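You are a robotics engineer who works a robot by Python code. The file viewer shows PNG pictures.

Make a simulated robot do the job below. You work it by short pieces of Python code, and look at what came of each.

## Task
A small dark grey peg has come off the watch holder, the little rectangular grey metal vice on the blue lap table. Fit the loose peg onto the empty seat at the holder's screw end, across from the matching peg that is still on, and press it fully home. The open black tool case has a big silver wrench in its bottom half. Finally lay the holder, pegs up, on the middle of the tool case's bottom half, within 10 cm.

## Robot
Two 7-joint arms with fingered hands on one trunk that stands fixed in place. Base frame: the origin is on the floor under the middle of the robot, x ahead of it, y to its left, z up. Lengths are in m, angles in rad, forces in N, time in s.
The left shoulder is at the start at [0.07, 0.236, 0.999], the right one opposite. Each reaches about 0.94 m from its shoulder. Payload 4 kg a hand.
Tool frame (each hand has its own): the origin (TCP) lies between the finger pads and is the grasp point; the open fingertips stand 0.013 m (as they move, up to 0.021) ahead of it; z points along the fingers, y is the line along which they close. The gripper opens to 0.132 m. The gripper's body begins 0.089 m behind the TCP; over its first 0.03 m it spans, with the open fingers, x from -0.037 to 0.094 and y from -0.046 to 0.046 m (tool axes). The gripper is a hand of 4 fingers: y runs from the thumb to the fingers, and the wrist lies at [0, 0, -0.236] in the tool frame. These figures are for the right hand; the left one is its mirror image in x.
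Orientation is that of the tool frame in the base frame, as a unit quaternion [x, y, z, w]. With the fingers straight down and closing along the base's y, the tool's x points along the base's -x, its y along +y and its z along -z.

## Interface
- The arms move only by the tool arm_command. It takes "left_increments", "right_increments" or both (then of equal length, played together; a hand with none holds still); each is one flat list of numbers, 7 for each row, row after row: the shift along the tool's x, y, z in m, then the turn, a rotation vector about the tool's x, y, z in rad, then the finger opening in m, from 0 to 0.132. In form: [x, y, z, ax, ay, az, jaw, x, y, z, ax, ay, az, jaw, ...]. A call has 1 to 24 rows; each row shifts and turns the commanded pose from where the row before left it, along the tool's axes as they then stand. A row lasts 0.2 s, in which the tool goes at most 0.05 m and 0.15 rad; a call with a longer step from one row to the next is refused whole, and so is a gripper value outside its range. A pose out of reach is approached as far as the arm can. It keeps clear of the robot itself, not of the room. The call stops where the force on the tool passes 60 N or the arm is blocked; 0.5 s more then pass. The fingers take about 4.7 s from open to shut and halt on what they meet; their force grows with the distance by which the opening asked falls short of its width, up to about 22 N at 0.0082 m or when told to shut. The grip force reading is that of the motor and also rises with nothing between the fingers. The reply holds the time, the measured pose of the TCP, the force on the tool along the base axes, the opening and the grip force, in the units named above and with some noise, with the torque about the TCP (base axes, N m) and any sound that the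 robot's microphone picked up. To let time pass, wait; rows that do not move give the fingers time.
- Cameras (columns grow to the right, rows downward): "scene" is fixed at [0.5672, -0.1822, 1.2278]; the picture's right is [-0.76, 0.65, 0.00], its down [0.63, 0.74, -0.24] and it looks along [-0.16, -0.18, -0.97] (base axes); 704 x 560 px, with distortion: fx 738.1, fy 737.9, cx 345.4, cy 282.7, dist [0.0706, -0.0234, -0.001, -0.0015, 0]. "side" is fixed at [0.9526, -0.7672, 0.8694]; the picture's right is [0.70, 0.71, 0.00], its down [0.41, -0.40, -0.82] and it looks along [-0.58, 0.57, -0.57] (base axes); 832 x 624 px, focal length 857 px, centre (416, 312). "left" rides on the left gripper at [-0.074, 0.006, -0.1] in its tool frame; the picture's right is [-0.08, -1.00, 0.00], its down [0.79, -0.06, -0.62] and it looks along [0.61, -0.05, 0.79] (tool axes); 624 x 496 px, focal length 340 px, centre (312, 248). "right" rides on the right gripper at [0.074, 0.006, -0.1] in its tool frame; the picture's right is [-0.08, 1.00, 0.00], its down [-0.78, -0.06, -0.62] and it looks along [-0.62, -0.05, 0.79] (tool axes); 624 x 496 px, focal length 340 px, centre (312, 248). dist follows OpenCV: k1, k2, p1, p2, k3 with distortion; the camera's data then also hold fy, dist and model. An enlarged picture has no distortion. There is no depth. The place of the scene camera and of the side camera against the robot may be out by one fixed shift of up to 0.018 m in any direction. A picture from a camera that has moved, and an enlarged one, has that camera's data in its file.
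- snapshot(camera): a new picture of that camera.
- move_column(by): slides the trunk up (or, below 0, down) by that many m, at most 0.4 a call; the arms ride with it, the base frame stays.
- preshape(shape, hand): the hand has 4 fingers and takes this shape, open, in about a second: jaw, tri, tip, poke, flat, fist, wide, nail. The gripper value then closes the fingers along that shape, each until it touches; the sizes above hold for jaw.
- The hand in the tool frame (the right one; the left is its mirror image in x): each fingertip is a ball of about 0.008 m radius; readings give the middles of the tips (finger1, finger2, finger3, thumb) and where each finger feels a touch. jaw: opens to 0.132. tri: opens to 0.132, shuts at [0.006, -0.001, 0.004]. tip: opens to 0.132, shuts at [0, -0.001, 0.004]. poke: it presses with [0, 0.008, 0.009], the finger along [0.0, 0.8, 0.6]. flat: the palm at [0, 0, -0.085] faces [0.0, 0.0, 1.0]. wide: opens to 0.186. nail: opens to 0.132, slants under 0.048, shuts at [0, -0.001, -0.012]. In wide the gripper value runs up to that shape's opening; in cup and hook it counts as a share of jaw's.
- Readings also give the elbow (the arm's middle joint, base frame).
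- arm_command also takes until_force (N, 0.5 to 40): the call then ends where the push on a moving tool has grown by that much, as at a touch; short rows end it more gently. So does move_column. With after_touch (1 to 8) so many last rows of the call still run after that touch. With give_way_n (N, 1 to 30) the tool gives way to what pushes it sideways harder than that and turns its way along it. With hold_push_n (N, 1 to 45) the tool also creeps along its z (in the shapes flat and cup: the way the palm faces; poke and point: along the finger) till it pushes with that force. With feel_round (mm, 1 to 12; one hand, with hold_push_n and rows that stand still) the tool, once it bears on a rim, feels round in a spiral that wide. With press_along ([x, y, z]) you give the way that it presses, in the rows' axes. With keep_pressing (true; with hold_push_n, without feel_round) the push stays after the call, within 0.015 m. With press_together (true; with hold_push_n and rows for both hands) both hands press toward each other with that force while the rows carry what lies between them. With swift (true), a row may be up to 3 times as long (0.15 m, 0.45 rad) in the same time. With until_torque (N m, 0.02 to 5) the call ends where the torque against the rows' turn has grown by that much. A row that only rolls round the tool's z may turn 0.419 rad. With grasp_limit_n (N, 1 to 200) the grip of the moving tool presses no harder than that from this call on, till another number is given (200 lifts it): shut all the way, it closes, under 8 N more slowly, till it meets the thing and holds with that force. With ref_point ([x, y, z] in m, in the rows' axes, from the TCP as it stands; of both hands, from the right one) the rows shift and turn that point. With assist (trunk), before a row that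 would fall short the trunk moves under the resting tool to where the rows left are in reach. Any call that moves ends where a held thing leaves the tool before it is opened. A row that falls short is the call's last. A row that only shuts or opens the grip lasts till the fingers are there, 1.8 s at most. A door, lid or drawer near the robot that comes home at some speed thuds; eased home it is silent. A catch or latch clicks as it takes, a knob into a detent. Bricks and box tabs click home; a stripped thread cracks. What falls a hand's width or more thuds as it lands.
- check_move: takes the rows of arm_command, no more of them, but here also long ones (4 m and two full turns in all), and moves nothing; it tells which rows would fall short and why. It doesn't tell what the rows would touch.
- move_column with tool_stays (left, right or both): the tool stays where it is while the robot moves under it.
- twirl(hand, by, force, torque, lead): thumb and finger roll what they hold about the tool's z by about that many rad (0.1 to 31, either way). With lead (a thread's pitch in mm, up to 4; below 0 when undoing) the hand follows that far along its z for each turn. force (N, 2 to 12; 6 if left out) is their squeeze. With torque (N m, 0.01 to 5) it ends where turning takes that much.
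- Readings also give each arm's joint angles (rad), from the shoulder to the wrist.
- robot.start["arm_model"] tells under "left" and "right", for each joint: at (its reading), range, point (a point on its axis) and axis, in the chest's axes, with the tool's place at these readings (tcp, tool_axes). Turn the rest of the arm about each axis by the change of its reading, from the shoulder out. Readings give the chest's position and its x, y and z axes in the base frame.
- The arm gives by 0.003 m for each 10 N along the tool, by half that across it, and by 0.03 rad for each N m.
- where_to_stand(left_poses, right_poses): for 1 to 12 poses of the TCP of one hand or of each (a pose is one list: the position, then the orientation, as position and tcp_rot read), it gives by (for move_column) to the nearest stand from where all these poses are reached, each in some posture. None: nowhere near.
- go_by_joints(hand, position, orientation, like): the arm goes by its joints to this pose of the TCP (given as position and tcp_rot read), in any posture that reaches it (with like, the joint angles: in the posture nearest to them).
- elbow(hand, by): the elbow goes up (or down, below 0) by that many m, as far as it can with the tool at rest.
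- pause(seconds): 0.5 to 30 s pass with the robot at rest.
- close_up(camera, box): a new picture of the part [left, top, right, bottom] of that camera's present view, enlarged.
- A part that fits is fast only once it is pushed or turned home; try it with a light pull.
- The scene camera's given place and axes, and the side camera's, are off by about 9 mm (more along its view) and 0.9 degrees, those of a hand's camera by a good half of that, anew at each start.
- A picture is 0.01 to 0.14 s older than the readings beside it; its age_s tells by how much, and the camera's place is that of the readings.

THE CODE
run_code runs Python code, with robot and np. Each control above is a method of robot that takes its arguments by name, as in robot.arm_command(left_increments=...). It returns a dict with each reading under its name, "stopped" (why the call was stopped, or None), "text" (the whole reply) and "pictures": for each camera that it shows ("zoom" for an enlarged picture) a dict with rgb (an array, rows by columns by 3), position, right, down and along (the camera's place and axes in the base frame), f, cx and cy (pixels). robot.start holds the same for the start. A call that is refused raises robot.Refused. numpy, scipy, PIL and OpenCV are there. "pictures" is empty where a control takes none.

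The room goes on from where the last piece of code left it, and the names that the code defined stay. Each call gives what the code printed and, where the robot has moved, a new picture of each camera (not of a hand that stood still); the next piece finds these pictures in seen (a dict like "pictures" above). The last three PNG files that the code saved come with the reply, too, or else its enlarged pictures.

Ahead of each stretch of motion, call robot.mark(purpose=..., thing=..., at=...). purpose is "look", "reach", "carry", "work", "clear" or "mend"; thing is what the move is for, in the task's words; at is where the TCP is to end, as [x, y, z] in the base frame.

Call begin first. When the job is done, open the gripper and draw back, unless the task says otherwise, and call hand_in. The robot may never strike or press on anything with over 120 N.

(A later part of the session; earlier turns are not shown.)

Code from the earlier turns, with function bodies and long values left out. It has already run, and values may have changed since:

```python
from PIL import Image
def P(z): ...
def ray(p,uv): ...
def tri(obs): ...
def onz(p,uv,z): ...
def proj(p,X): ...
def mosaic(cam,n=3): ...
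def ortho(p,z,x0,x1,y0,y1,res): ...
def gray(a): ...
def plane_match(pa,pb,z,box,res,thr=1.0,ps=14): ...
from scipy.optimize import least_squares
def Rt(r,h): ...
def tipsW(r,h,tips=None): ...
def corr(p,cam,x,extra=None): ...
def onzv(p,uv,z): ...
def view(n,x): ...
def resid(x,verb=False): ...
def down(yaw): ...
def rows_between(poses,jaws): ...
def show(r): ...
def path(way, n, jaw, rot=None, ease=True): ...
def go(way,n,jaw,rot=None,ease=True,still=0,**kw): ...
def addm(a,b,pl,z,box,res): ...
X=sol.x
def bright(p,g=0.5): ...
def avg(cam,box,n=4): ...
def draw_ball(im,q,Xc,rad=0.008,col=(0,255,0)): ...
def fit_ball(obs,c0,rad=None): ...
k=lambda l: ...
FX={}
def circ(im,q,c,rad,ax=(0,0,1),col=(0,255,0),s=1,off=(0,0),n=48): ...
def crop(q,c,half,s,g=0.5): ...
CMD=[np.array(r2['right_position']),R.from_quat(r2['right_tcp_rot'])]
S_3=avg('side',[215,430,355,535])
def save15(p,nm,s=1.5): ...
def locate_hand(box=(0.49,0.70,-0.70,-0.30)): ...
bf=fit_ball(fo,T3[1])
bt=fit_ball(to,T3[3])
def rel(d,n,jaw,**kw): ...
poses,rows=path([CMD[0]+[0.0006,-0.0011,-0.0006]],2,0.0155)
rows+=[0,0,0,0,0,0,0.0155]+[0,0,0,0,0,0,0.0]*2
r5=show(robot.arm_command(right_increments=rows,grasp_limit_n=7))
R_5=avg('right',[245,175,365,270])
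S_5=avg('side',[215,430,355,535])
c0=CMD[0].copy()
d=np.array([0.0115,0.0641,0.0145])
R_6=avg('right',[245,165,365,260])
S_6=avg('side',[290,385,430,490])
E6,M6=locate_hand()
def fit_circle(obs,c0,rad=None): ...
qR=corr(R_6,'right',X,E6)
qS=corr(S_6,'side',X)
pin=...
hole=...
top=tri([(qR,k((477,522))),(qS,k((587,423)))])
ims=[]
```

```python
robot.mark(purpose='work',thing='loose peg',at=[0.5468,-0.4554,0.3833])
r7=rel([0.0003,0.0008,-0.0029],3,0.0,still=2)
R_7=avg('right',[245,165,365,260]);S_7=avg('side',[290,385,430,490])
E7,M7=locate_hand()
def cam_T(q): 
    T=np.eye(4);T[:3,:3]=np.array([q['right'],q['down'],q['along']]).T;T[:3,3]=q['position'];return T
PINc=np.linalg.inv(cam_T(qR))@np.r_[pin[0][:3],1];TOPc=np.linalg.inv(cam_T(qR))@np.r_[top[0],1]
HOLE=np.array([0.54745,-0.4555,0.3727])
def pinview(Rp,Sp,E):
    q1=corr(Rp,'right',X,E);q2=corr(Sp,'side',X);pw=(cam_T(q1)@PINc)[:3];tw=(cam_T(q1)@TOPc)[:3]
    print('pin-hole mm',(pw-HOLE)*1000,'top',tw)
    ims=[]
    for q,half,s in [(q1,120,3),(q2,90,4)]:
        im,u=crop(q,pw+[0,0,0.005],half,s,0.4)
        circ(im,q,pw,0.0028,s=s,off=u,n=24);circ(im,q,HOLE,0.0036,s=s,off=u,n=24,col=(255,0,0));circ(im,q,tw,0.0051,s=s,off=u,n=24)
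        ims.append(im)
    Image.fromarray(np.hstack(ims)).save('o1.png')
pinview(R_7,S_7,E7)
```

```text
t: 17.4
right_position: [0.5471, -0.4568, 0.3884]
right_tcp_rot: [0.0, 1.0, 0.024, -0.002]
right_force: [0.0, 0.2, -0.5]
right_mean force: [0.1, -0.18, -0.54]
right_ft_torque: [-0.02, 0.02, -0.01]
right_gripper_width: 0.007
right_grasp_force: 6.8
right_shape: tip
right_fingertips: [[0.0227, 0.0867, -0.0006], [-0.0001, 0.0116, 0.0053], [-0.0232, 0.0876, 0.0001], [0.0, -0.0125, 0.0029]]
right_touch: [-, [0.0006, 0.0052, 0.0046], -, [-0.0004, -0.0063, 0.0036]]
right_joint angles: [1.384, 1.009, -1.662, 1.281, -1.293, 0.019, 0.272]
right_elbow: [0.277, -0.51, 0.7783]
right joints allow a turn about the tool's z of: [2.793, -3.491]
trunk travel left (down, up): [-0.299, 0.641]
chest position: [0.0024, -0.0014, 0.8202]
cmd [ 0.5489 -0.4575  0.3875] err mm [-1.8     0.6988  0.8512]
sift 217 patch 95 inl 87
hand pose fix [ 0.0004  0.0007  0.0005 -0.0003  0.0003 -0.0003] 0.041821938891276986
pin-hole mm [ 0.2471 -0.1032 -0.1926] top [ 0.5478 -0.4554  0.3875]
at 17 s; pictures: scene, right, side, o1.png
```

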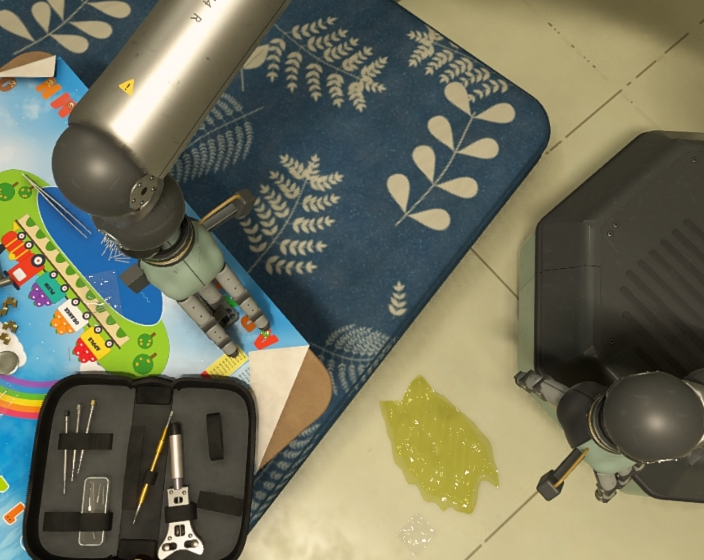

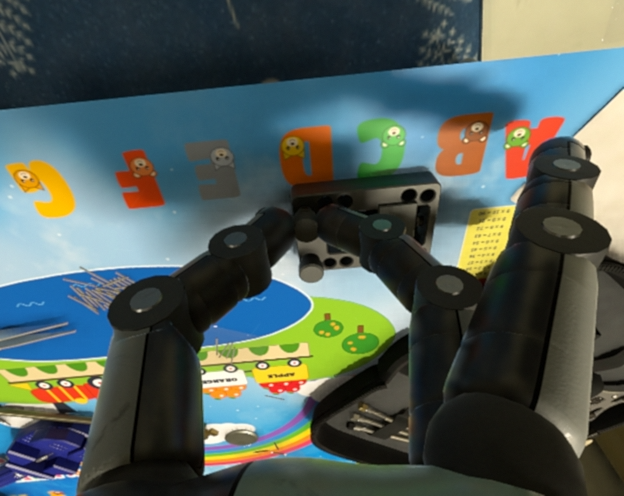

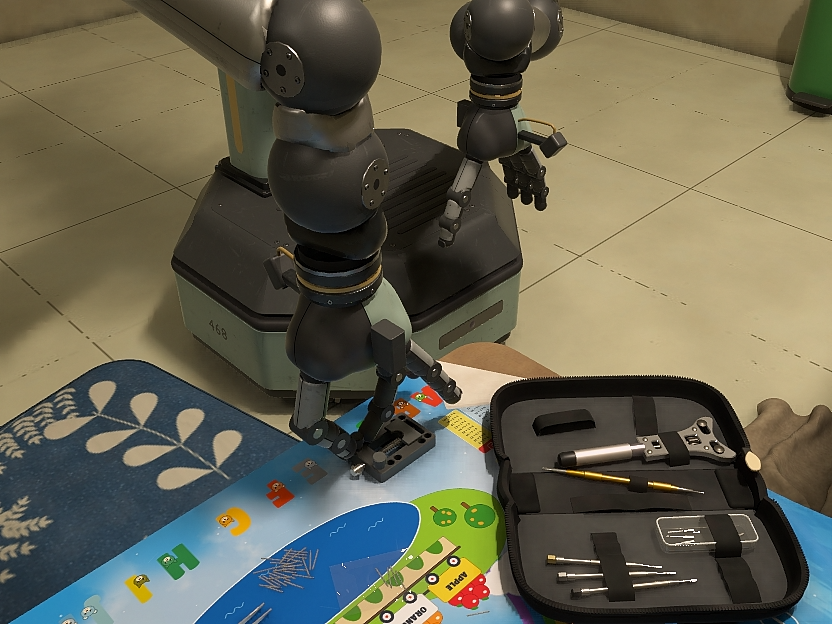

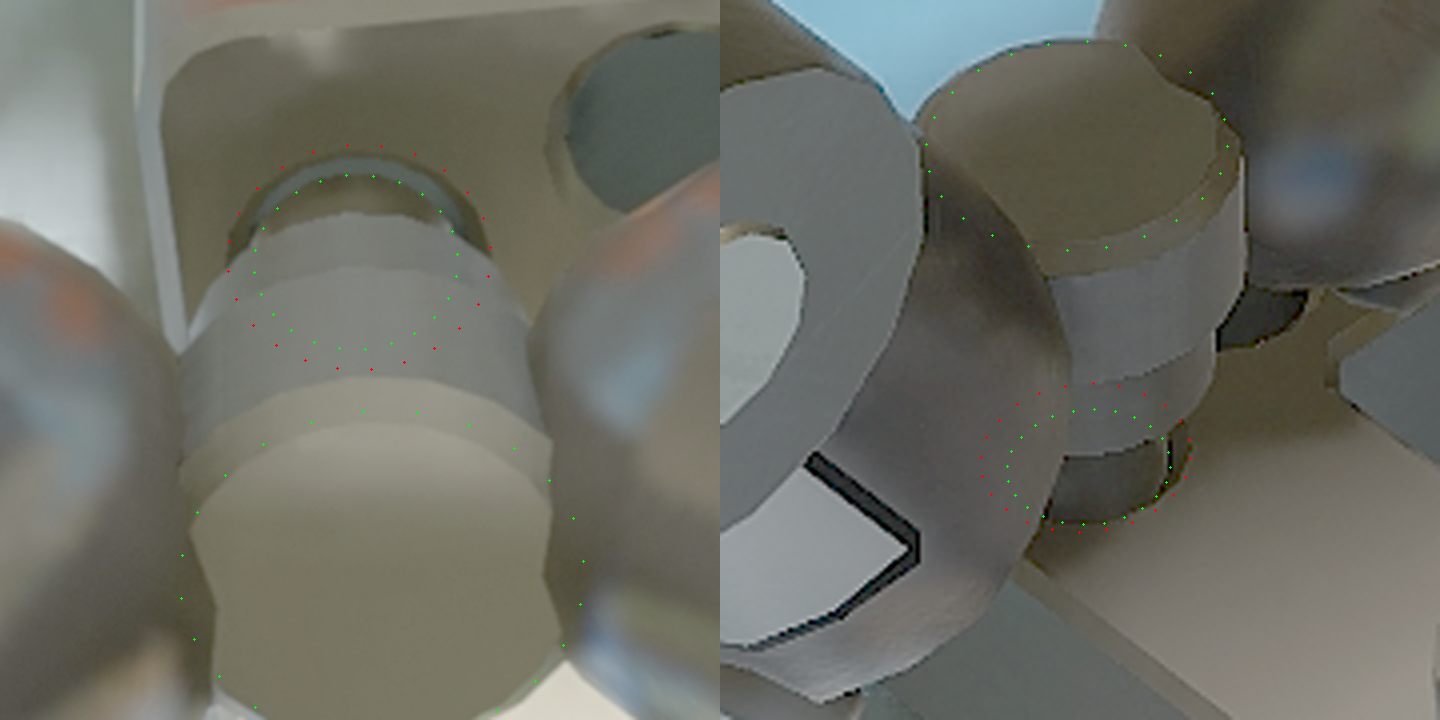

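```python
r8=rel([-0.0001,0.0,-0.006],8,0.0,ease=False,until_force=6)
R_8=avg('right',[245,165,365,260]);S_8=avg('side',[290,385,430,490])
E8,M8=locate_hand()
pinview(R_8,S_8,E8);save15(S_8,'o2.png')
```

```text
t: 19.5
right_position: [0.5467, -0.456, 0.384]
right_tcp_rot: [0.0, 1.0, 0.025, -0.001]
right_force: [0.4, -0.7, 4.8]
right_ft_torque: [0.05, 0.0, 0.03]
right_gripper_width: 0.0071
right_grasp_force: 7.3
right_shape: tip
right_fingertips: [[0.0227, 0.0867, -0.0006], [-0.0001, 0.0116, 0.0053], [-0.0232, 0.0876, 0.0001], [0.0007, -0.0128, 0.0047]]
right_touch: [-, [-0.0002, 0.0071, 0.0078], -, [0.0, -0.006, 0.0046]]
right_joint angles: [1.377, 1.007, -1.66, 1.278, -1.285, 0.019, 0.272]
right_elbow: [0.2802, -0.5136, 0.7787]
right joints allow a turn about the tool's z of: [2.793, -3.491]
trunk travel left (down, up): [-0.299, 0.641]
chest position: [0.002, -0.0011, 0.8203]
cmd [ 0.5488 -0.4575  0.3815] err mm [-2.1     1.4988  2.4512]
sift 207 patch 96 inl 88
hand pose fix [-0.001   0.0006  0.0001  0.0011 -0.      0.0016] 0.04497664257250949
pin-hole mm [ 0.6181  1.11   -2.5034] top [ 0.5481 -0.4542  0.3852]
at 20 s; pictures: scene, side, o1.png, o2.png
```

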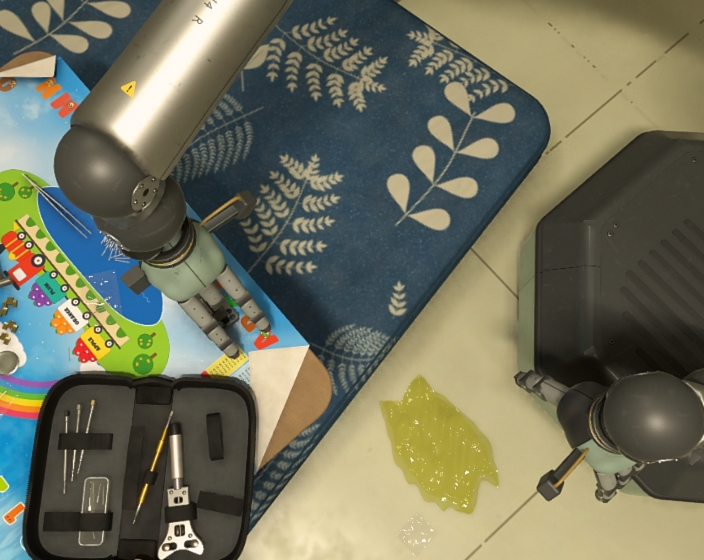

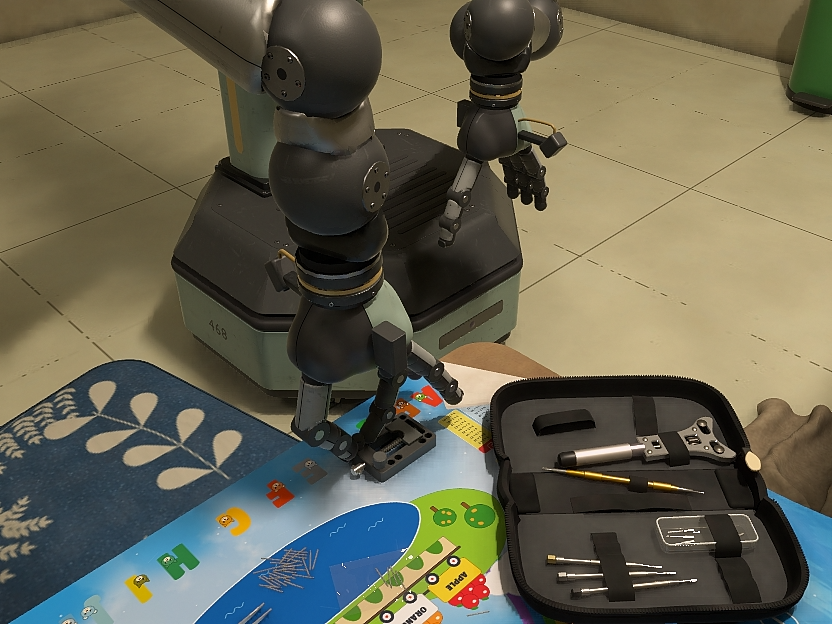

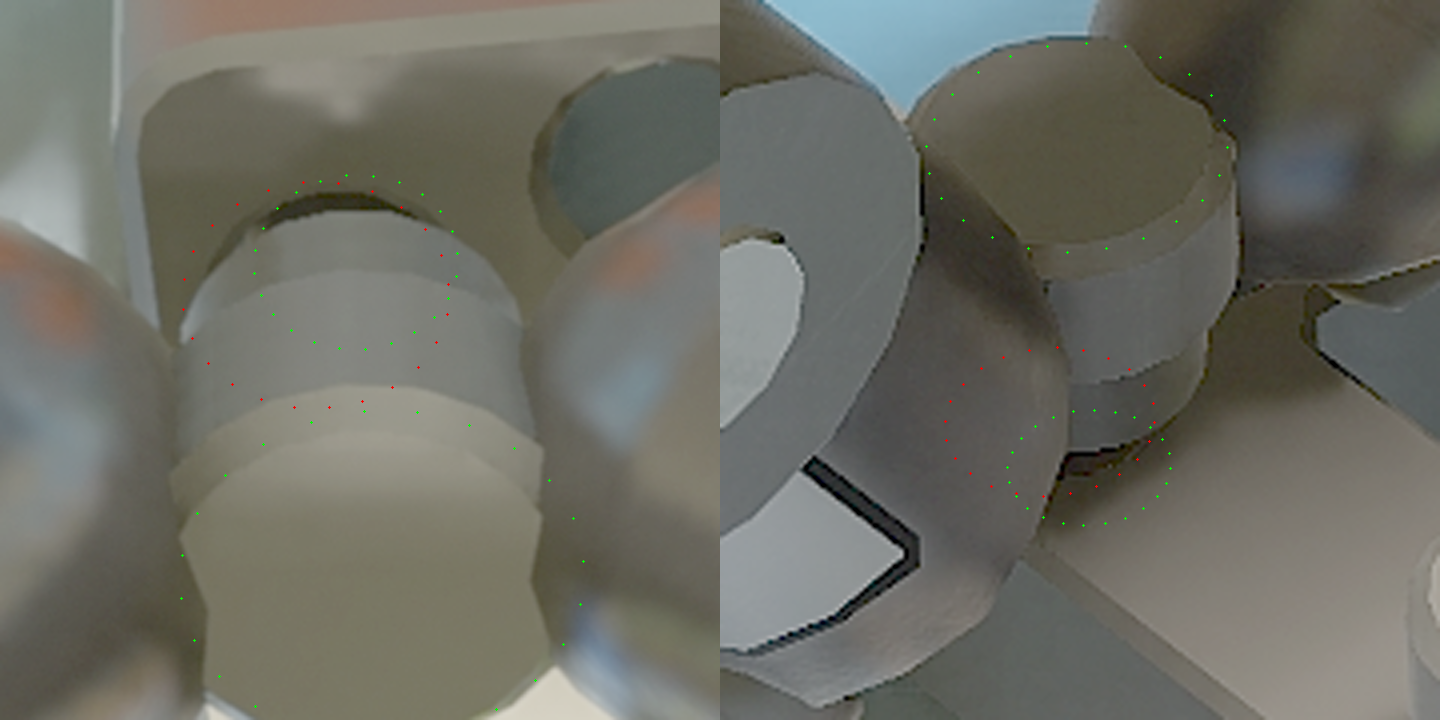

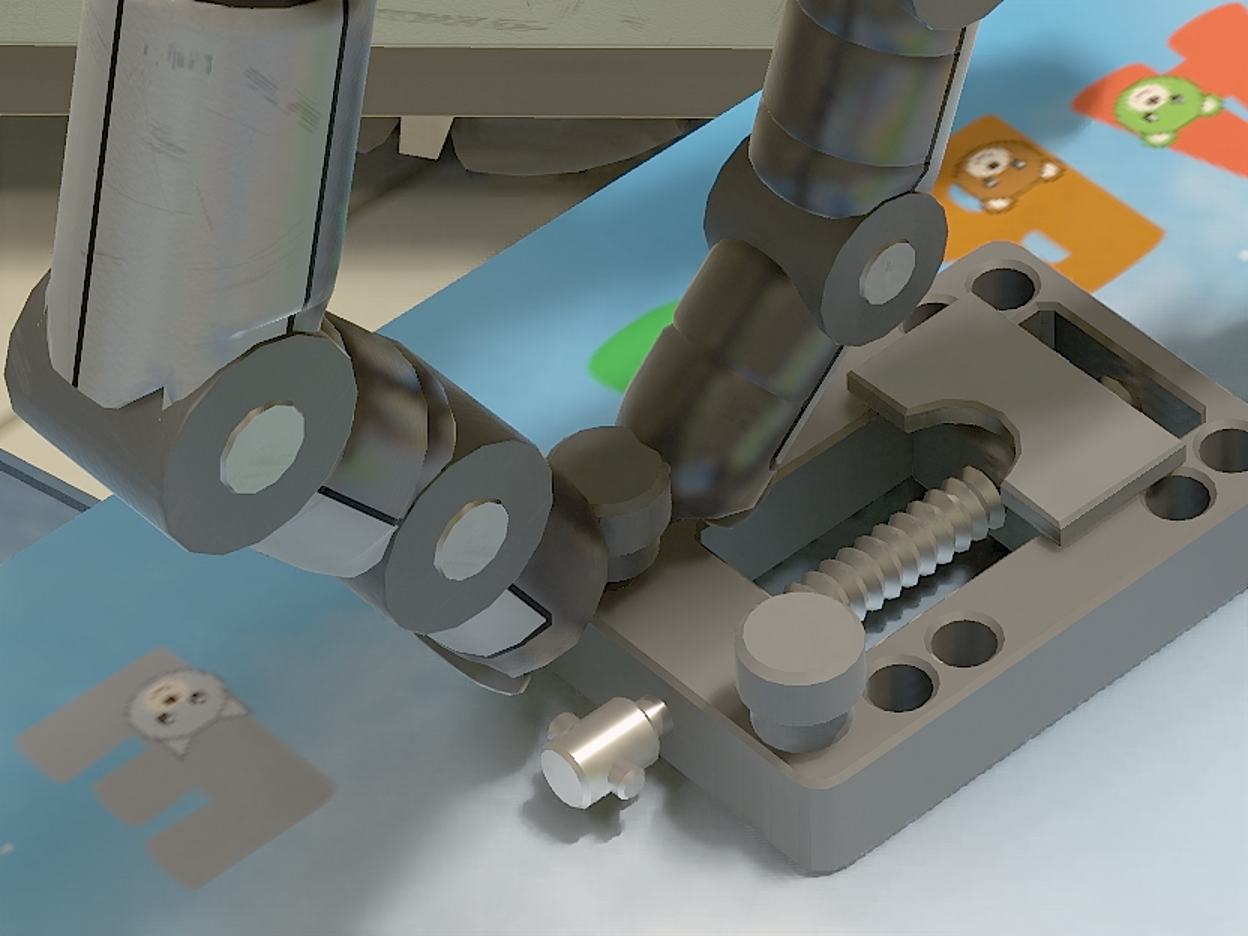

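```python
q=corr(S_3,'side',X)
for uv in [(486,672),(480,684),(465,689),(440,680)]:
    o,d=ray(q,k(uv))
    print('thumb nail',[np.round((o+d*(bt[0][0]+dx-o[0])/d[0]-bt[0][:3])*1000,1) for dx in (0.003,0.0045)])
for uv in [(822,436),(840,425),(805,431)]:
    o,d=ray(q,k(uv))
    print('finger nail',[np.round((o+d*(bf[0][0]+dx-o[0])/d[0]-bf[0][:3])*1000,1) for dx in (0.003,0.0045)])
c=CMD[0].copy();Rr=CMD[1]
robot.mark(purpose='reach',thing='top of the loose peg',at=[0.5467,-0.448,0.399])
pts=[c,c+[0,0,0.0012],c+[0,0,0.002],c+[0,0,0.005],c+[0,0,0.011],c+[0,0.001,0.016],c+[0,0.004,0.0185],c+[0,0.007,0.0185],c+[0,0.008,0.0185],c+[0,0.008,0.0185]]
r9=show(robot.arm_command(right_increments=rows_between([(p,Rr) for p in pts],[0.017]*5+[0.0]*4),grasp_limit_n=12));CMD[0]=pts[-1]
R_9=avg('right',[235,150,365,253]);S_9=avg('side',[290,385,430,490])
E9,M9=locate_hand()
save15(R_9,'o1.png');save15(S_9,'o2.png')
```

```text
thumb nail [array([  3. ,  -0.2, -12.6]), array([  4.5,  -1.1, -10.7])]
thumb nail [array([  3. ,  -1. , -13.5]), array([  4.5,  -1.8, -11.6])]
thumb nail [array([  3. ,  -2.5, -12.9]), array([  4.5,  -3.4, -11.1])]
thumb nail [array([  3. ,  -4.8, -10. ]), array([ 4.5, -5.6, -8.2])]
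finger nail [array([  3. ,   0.4, -10.1]), array([ 4.5, -0.6, -8.2])]
finger nail [array([  3. ,   2.5, -10.1]), array([ 4.5,  1.5, -8.3])]
finger nail [array([ 3. , -1.3, -8.1]), array([ 4.5, -2.3, -6.3])]
t: 21.8
right_position: [0.5468, -0.4469, 0.4]
right_tcp_rot: [0.0, 1.0, 0.024, -0.002]
right_force: [-0.4, 0.0, 0.1]
right_ft_torque: [-0.02, 0.01, -0.01]
right_gripper_width: 0.0001
right_grasp_force: 2.7
right_shape: tip
right_fingertips: [[0.0228, 0.1018, -0.0112], [0.0003, 0.0066, 0.0048], [-0.0231, 0.1026, -0.0112], [-0.0012, -0.007, 0.0034]]
right_joint angles: [1.433, 1.014, -1.693, 1.325, -1.307, 0.03, 0.314]
right_elbow: [0.278, -0.5153, 0.7865]
right joints allow a turn about the tool's z of: [2.618, -3.491]
trunk travel left (down, up): [-0.299, 0.641]
chest position: [0.0023, -0.0012, 0.8203]
sift 319 patch 126 inl 118
hand pose fix [-0.0006 -0.0005  0.0006  0.0005  0.0007 -0.0004] 0.043870302306575626
at 22 s; pictures: scene, right, side, o1.png, o2.png
```

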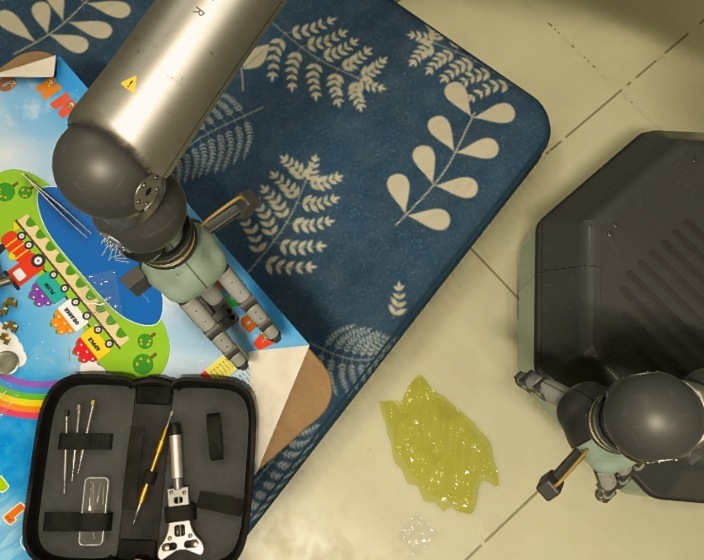

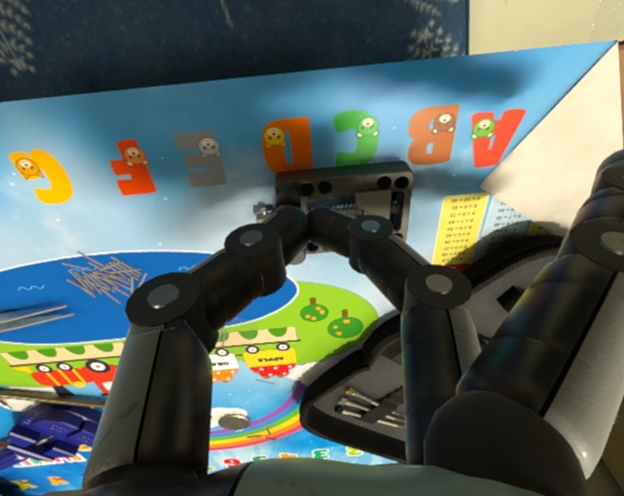

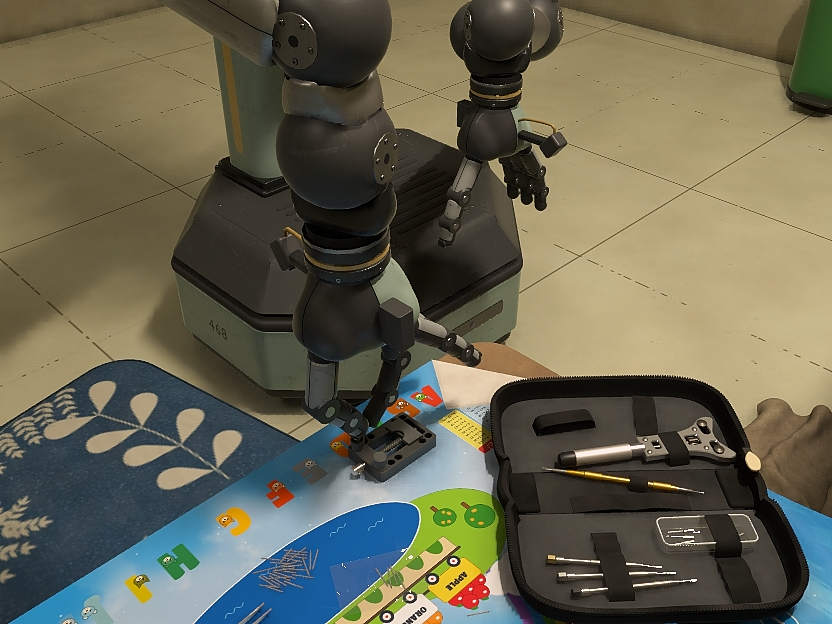

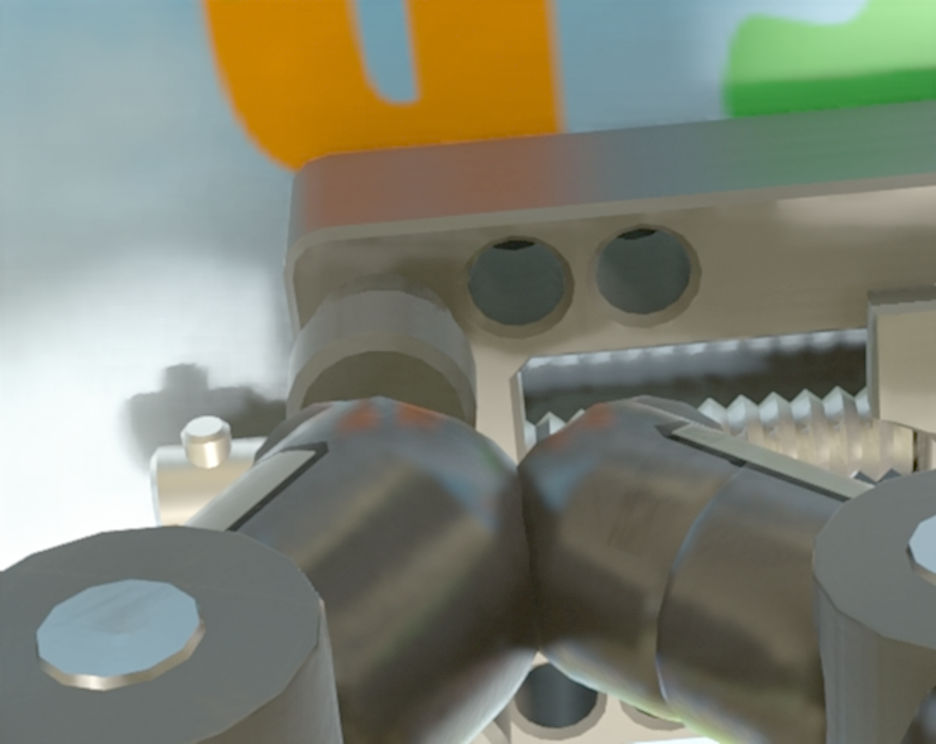

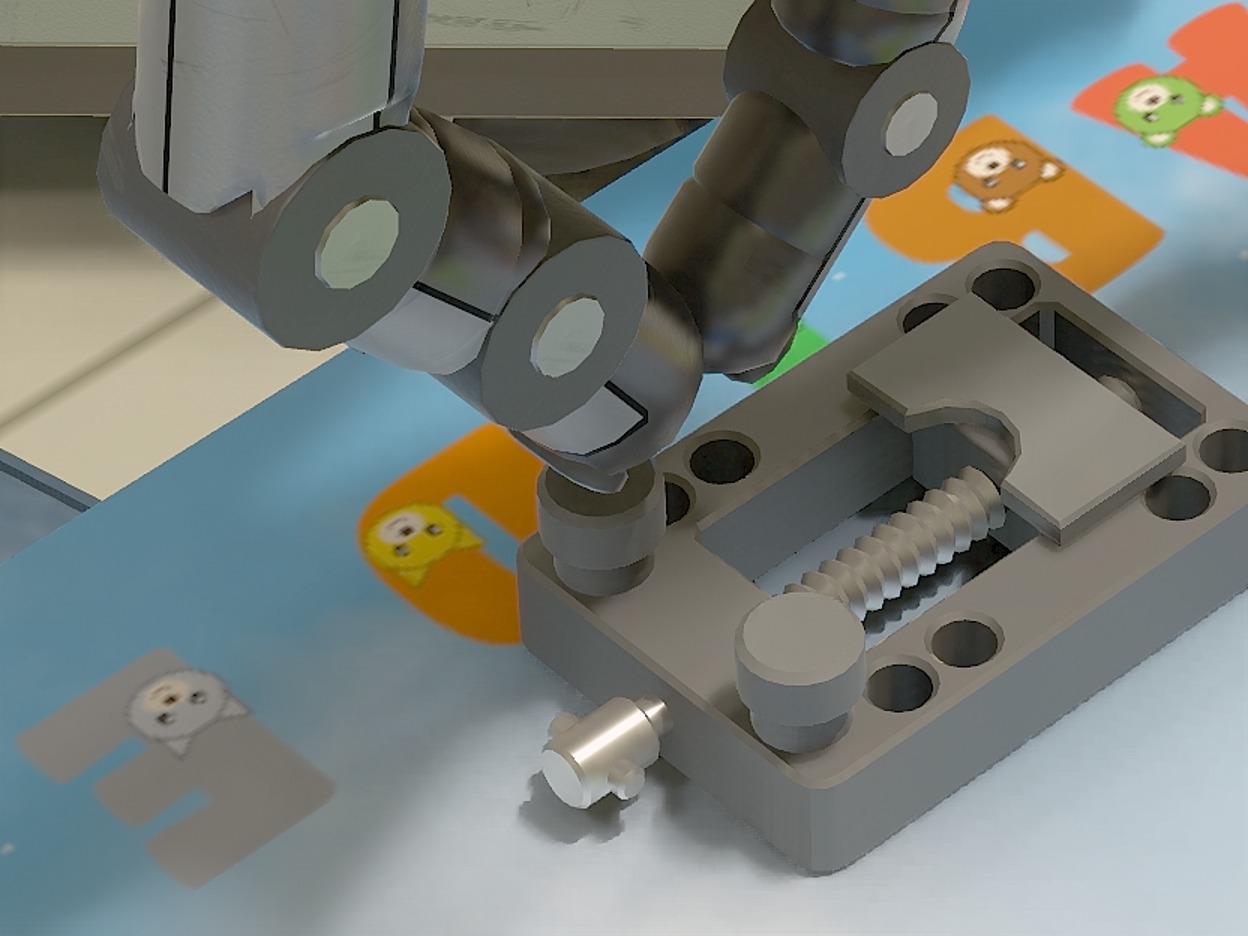

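```python
qR=corr(R_9,'right',X,E9);qS=corr(S_9,'side',X)
T9=tipsW(r9,'right')
bt9=fit_ball([(qR,k([(380,397),(420,404),(460,420),(495,441),(518,467),(345,403)])),(qS,k([(703,350),(697,392),(684,423),(664,448),(635,465),(690,315),(672,285)]))],T9[3],0.0099);print(bt9,T9[3])
ch=fit_circle([(qR,k([(380,335),(340,343),(305,365),(287,400),(420,338),(455,360),(475,395)])),(qS,k([(539,490),(550,510),(575,524),(600,527),(630,520),(655,502),(662,485)]))],[0.548,-0.455,0.383]);print('chamfer lower edge',ch)
ch2=onz(qS,k((799,646)),0.3824);print(ch2)
ims=[]
for c in [np.array([0.548,-0.455,0.378]),np.array([0.5743,-0.4547,0.378])]:
    im,u=crop(qS,c,70,5,0.45);ims.append(im)
Image.fromarray(np.hstack(ims)).save('o1.png')
```

```text
(array([ 0.5477, -0.4552,  0.3984,  0.008 ]), np.float64(0.16944626586547087)) [ 0.548  -0.4537  0.3963]
chamfer lower edge (array([ 0.547 , -0.4546,  0.3828,  0.0057]), np.float64(0.09157255109323263))
[ 0.5747 -0.4554  0.3824]
at 22 s; pictures: o1.png
```

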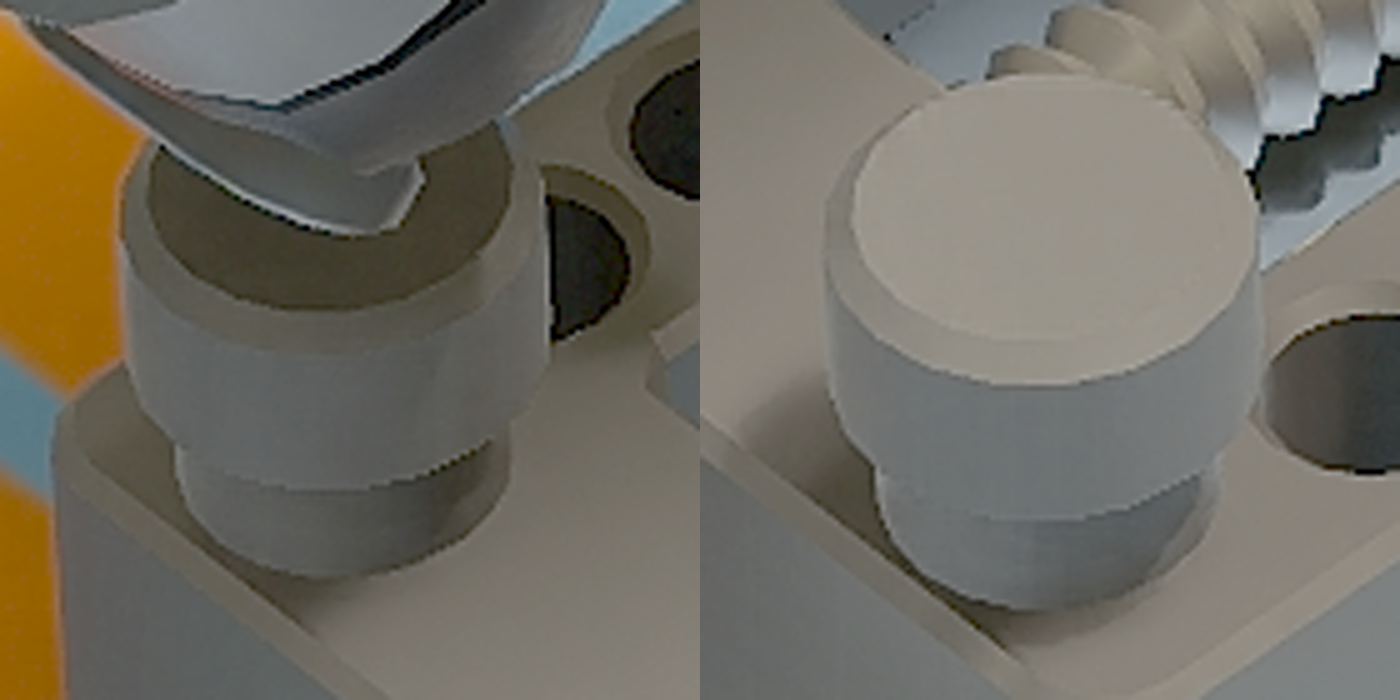

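```python
robot.mark(purpose='work',thing='loose peg',at=[0.5467,-0.4463,0.394])
r10=go([CMD[0]+[-0.0002,0.0006,-0.004],CMD[0]+[-0.0002,0.0006,-0.0105]],8,0.0,ease=False,until_force=12)
R_10=avg('right',[235,150,365,253]);S_10=avg('side',[290,385,430,490])
save15(R_10,'o1.png');save15(S_10,'o2.png')
```

```text
t: 23.9
right_position: [0.5471, -0.448, 0.3953]
right_tcp_rot: [0.001, 1.0, 0.021, -0.001]
right_force: [-0.4, -2.2, 9.7]
right_ft_torque: [-0.1, -0.01, 0.02]
right_gripper_width: 0.0035
right_grasp_force: 4.4
right_shape: tip
right_fingertips: [[0.0222, 0.0871, -0.0013], [-0.0008, 0.007, 0.0035], [-0.0231, 0.0881, -0.0012], [0.0003, -0.0052, 0.001]]
right_touch: [-, -, -, [0.0011, -0.005, 0.0101]]
right_joint angles: [1.419, 1.009, -1.693, 1.316, -1.293, 0.024, 0.312]
right_elbow: [0.2771, -0.5122, 0.7874]
right joints allow a turn about the tool's z of: [2.793, -3.491]
trunk travel left (down, up): [-0.299, 0.641]
chest position: [0.0014, -0.0001, 0.8196]
heard: snap
cmd [ 0.5486 -0.4489  0.3895] err mm [-1.5     0.8988  5.7512]
at 24 s; pictures: scene, right, side, o1.png, o2.png
```

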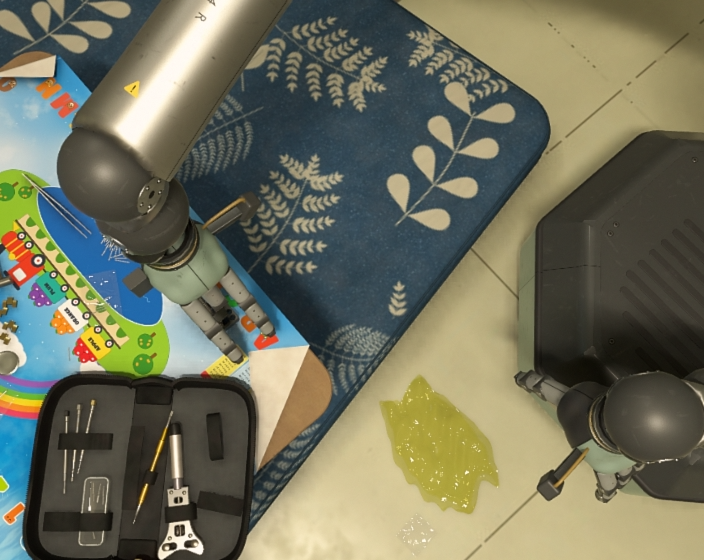

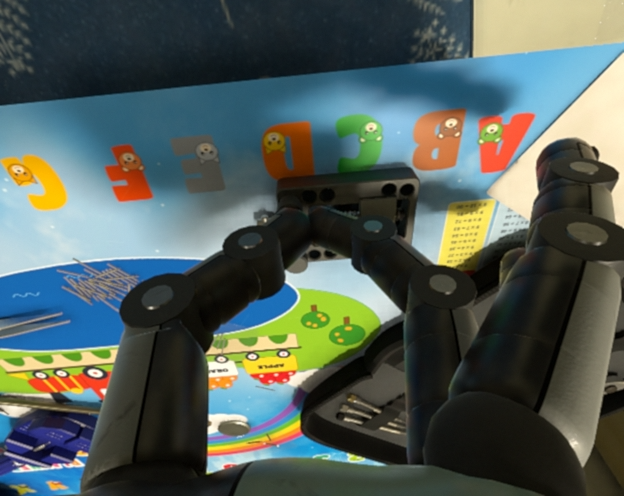

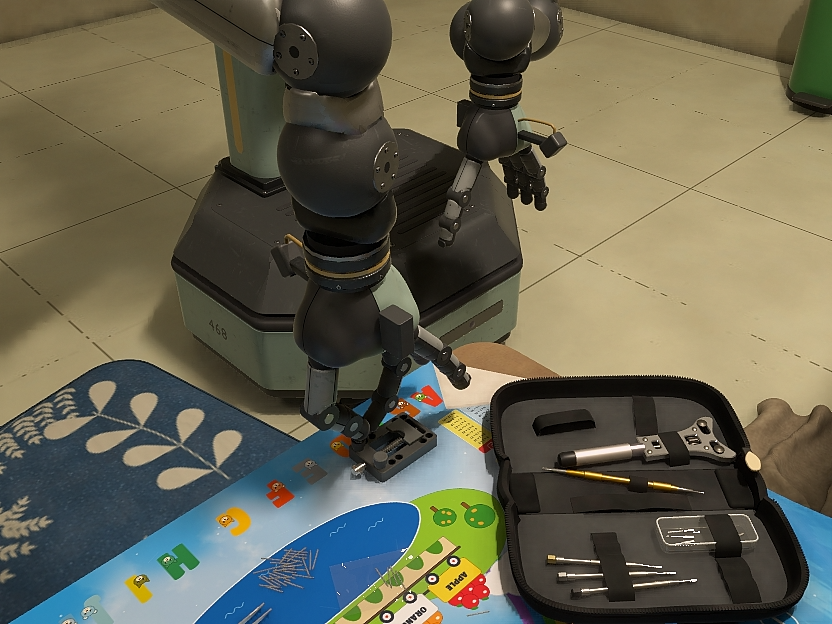

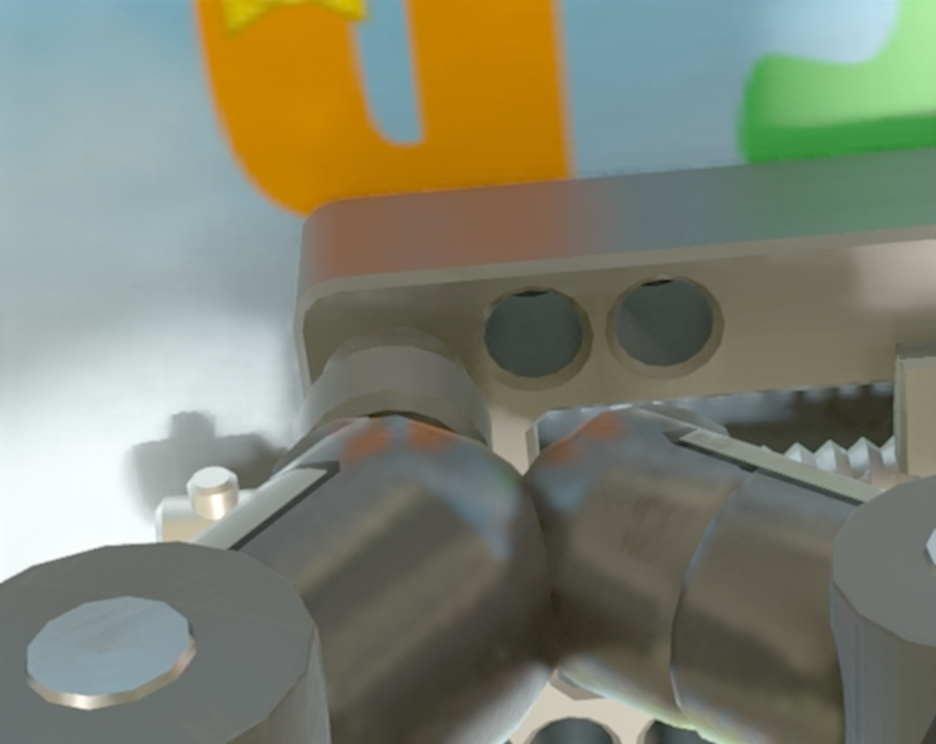

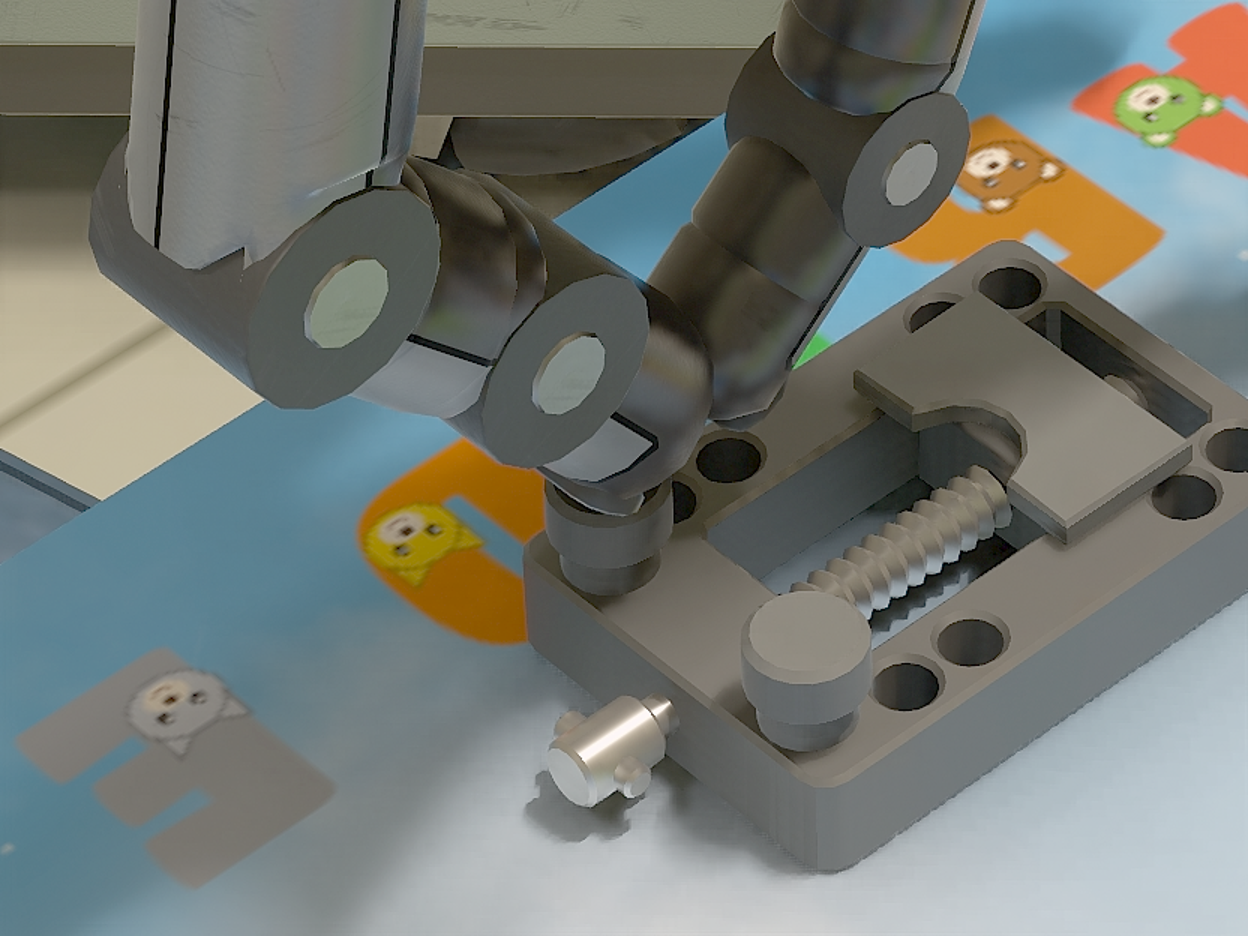

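```python
E10,M10=locate_hand()
qR=corr(R_10,'right',X,E10);qS=corr(S_10,'side',X)
h2=tri([(qR,k((667,328))),(qS,k((729,457)))]);print('H3 now',h2,h2[0]-FX['H3'])
sh=h2[0]-FX['H3'];sh[2]=0
pegxy=HOLE+sh;print(pegxy)
c=CMD[0].copy();Rr=CMD[1]
g=np.array([pegxy[0]+0.0012,pegxy[1]-0.0022,0.3860])
robot.mark(purpose='reach',thing='fitted peg, for a light pull',at=[float(pegxy[0]-0.001),float(pegxy[1]-0.001),0.3865])
pts=[c,c+[0,0,0.004],c+[0,-0.0005,0.009],np.r_[g[0],g[1]+0.004,0.400],np.r_[g[:2],0.399],np.r_[g[:2],0.396],np.r_[g[:2],0.391],np.r_[g[:2],0.3875],g,g]
r11=show(robot.arm_command(right_increments=rows_between([(p,Rr) for p in pts],[0.0,0.0]+[0.018]*7)));CMD[0]=pts[-1]
R_11=avg('right',[245,165,365,260]);S_11=avg('side',[290,385,430,490])
save15(R_11,'o1.png');save15(S_11,'o2.png')
```

```text
sift 252 patch 114 inl 108
hand pose fix [ 0.0002  0.0002 -0.0008  0.0016 -0.001   0.0015] 0.046208923967378066
H3 now (array([ 0.5448, -0.4372,  0.3729]), [0.1, 0.1]) [0.0005 0.0011 0.    ]
[ 0.548  -0.4544  0.3727]
t: 26.0
right_position: [0.5472, -0.4547, 0.3862]
right_tcp_rot: [0.0, 1.0, 0.023, -0.002]
right_force: [-0.7, -0.2, 0.1]
right_ft_torque: [0.02, 0.0, -0.02]
right_gripper_width: 0.0198
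right_grasp_force: 0.1
right_shape: tip
right_fingertips: [[0.0231, 0.0992, -0.0098], [-0.0003, 0.0181, 0.005], [-0.0227, 0.0981, -0.0085], [-0.0004, -0.0191, 0.0035]]
right_joint angles: [1.401, 1.007, -1.693, 1.288, -1.279, 0.03, 0.284]
right_elbow: [0.277, -0.5104, 0.783]
right joints allow a turn about the tool's z of: [2.793, -3.491]
trunk travel left (down, up): [-0.299, 0.641]
chest position: [0.0038, 0.0002, 0.8206]
at 26 s; pictures: scene, right, side, o1.png, o2.png
```

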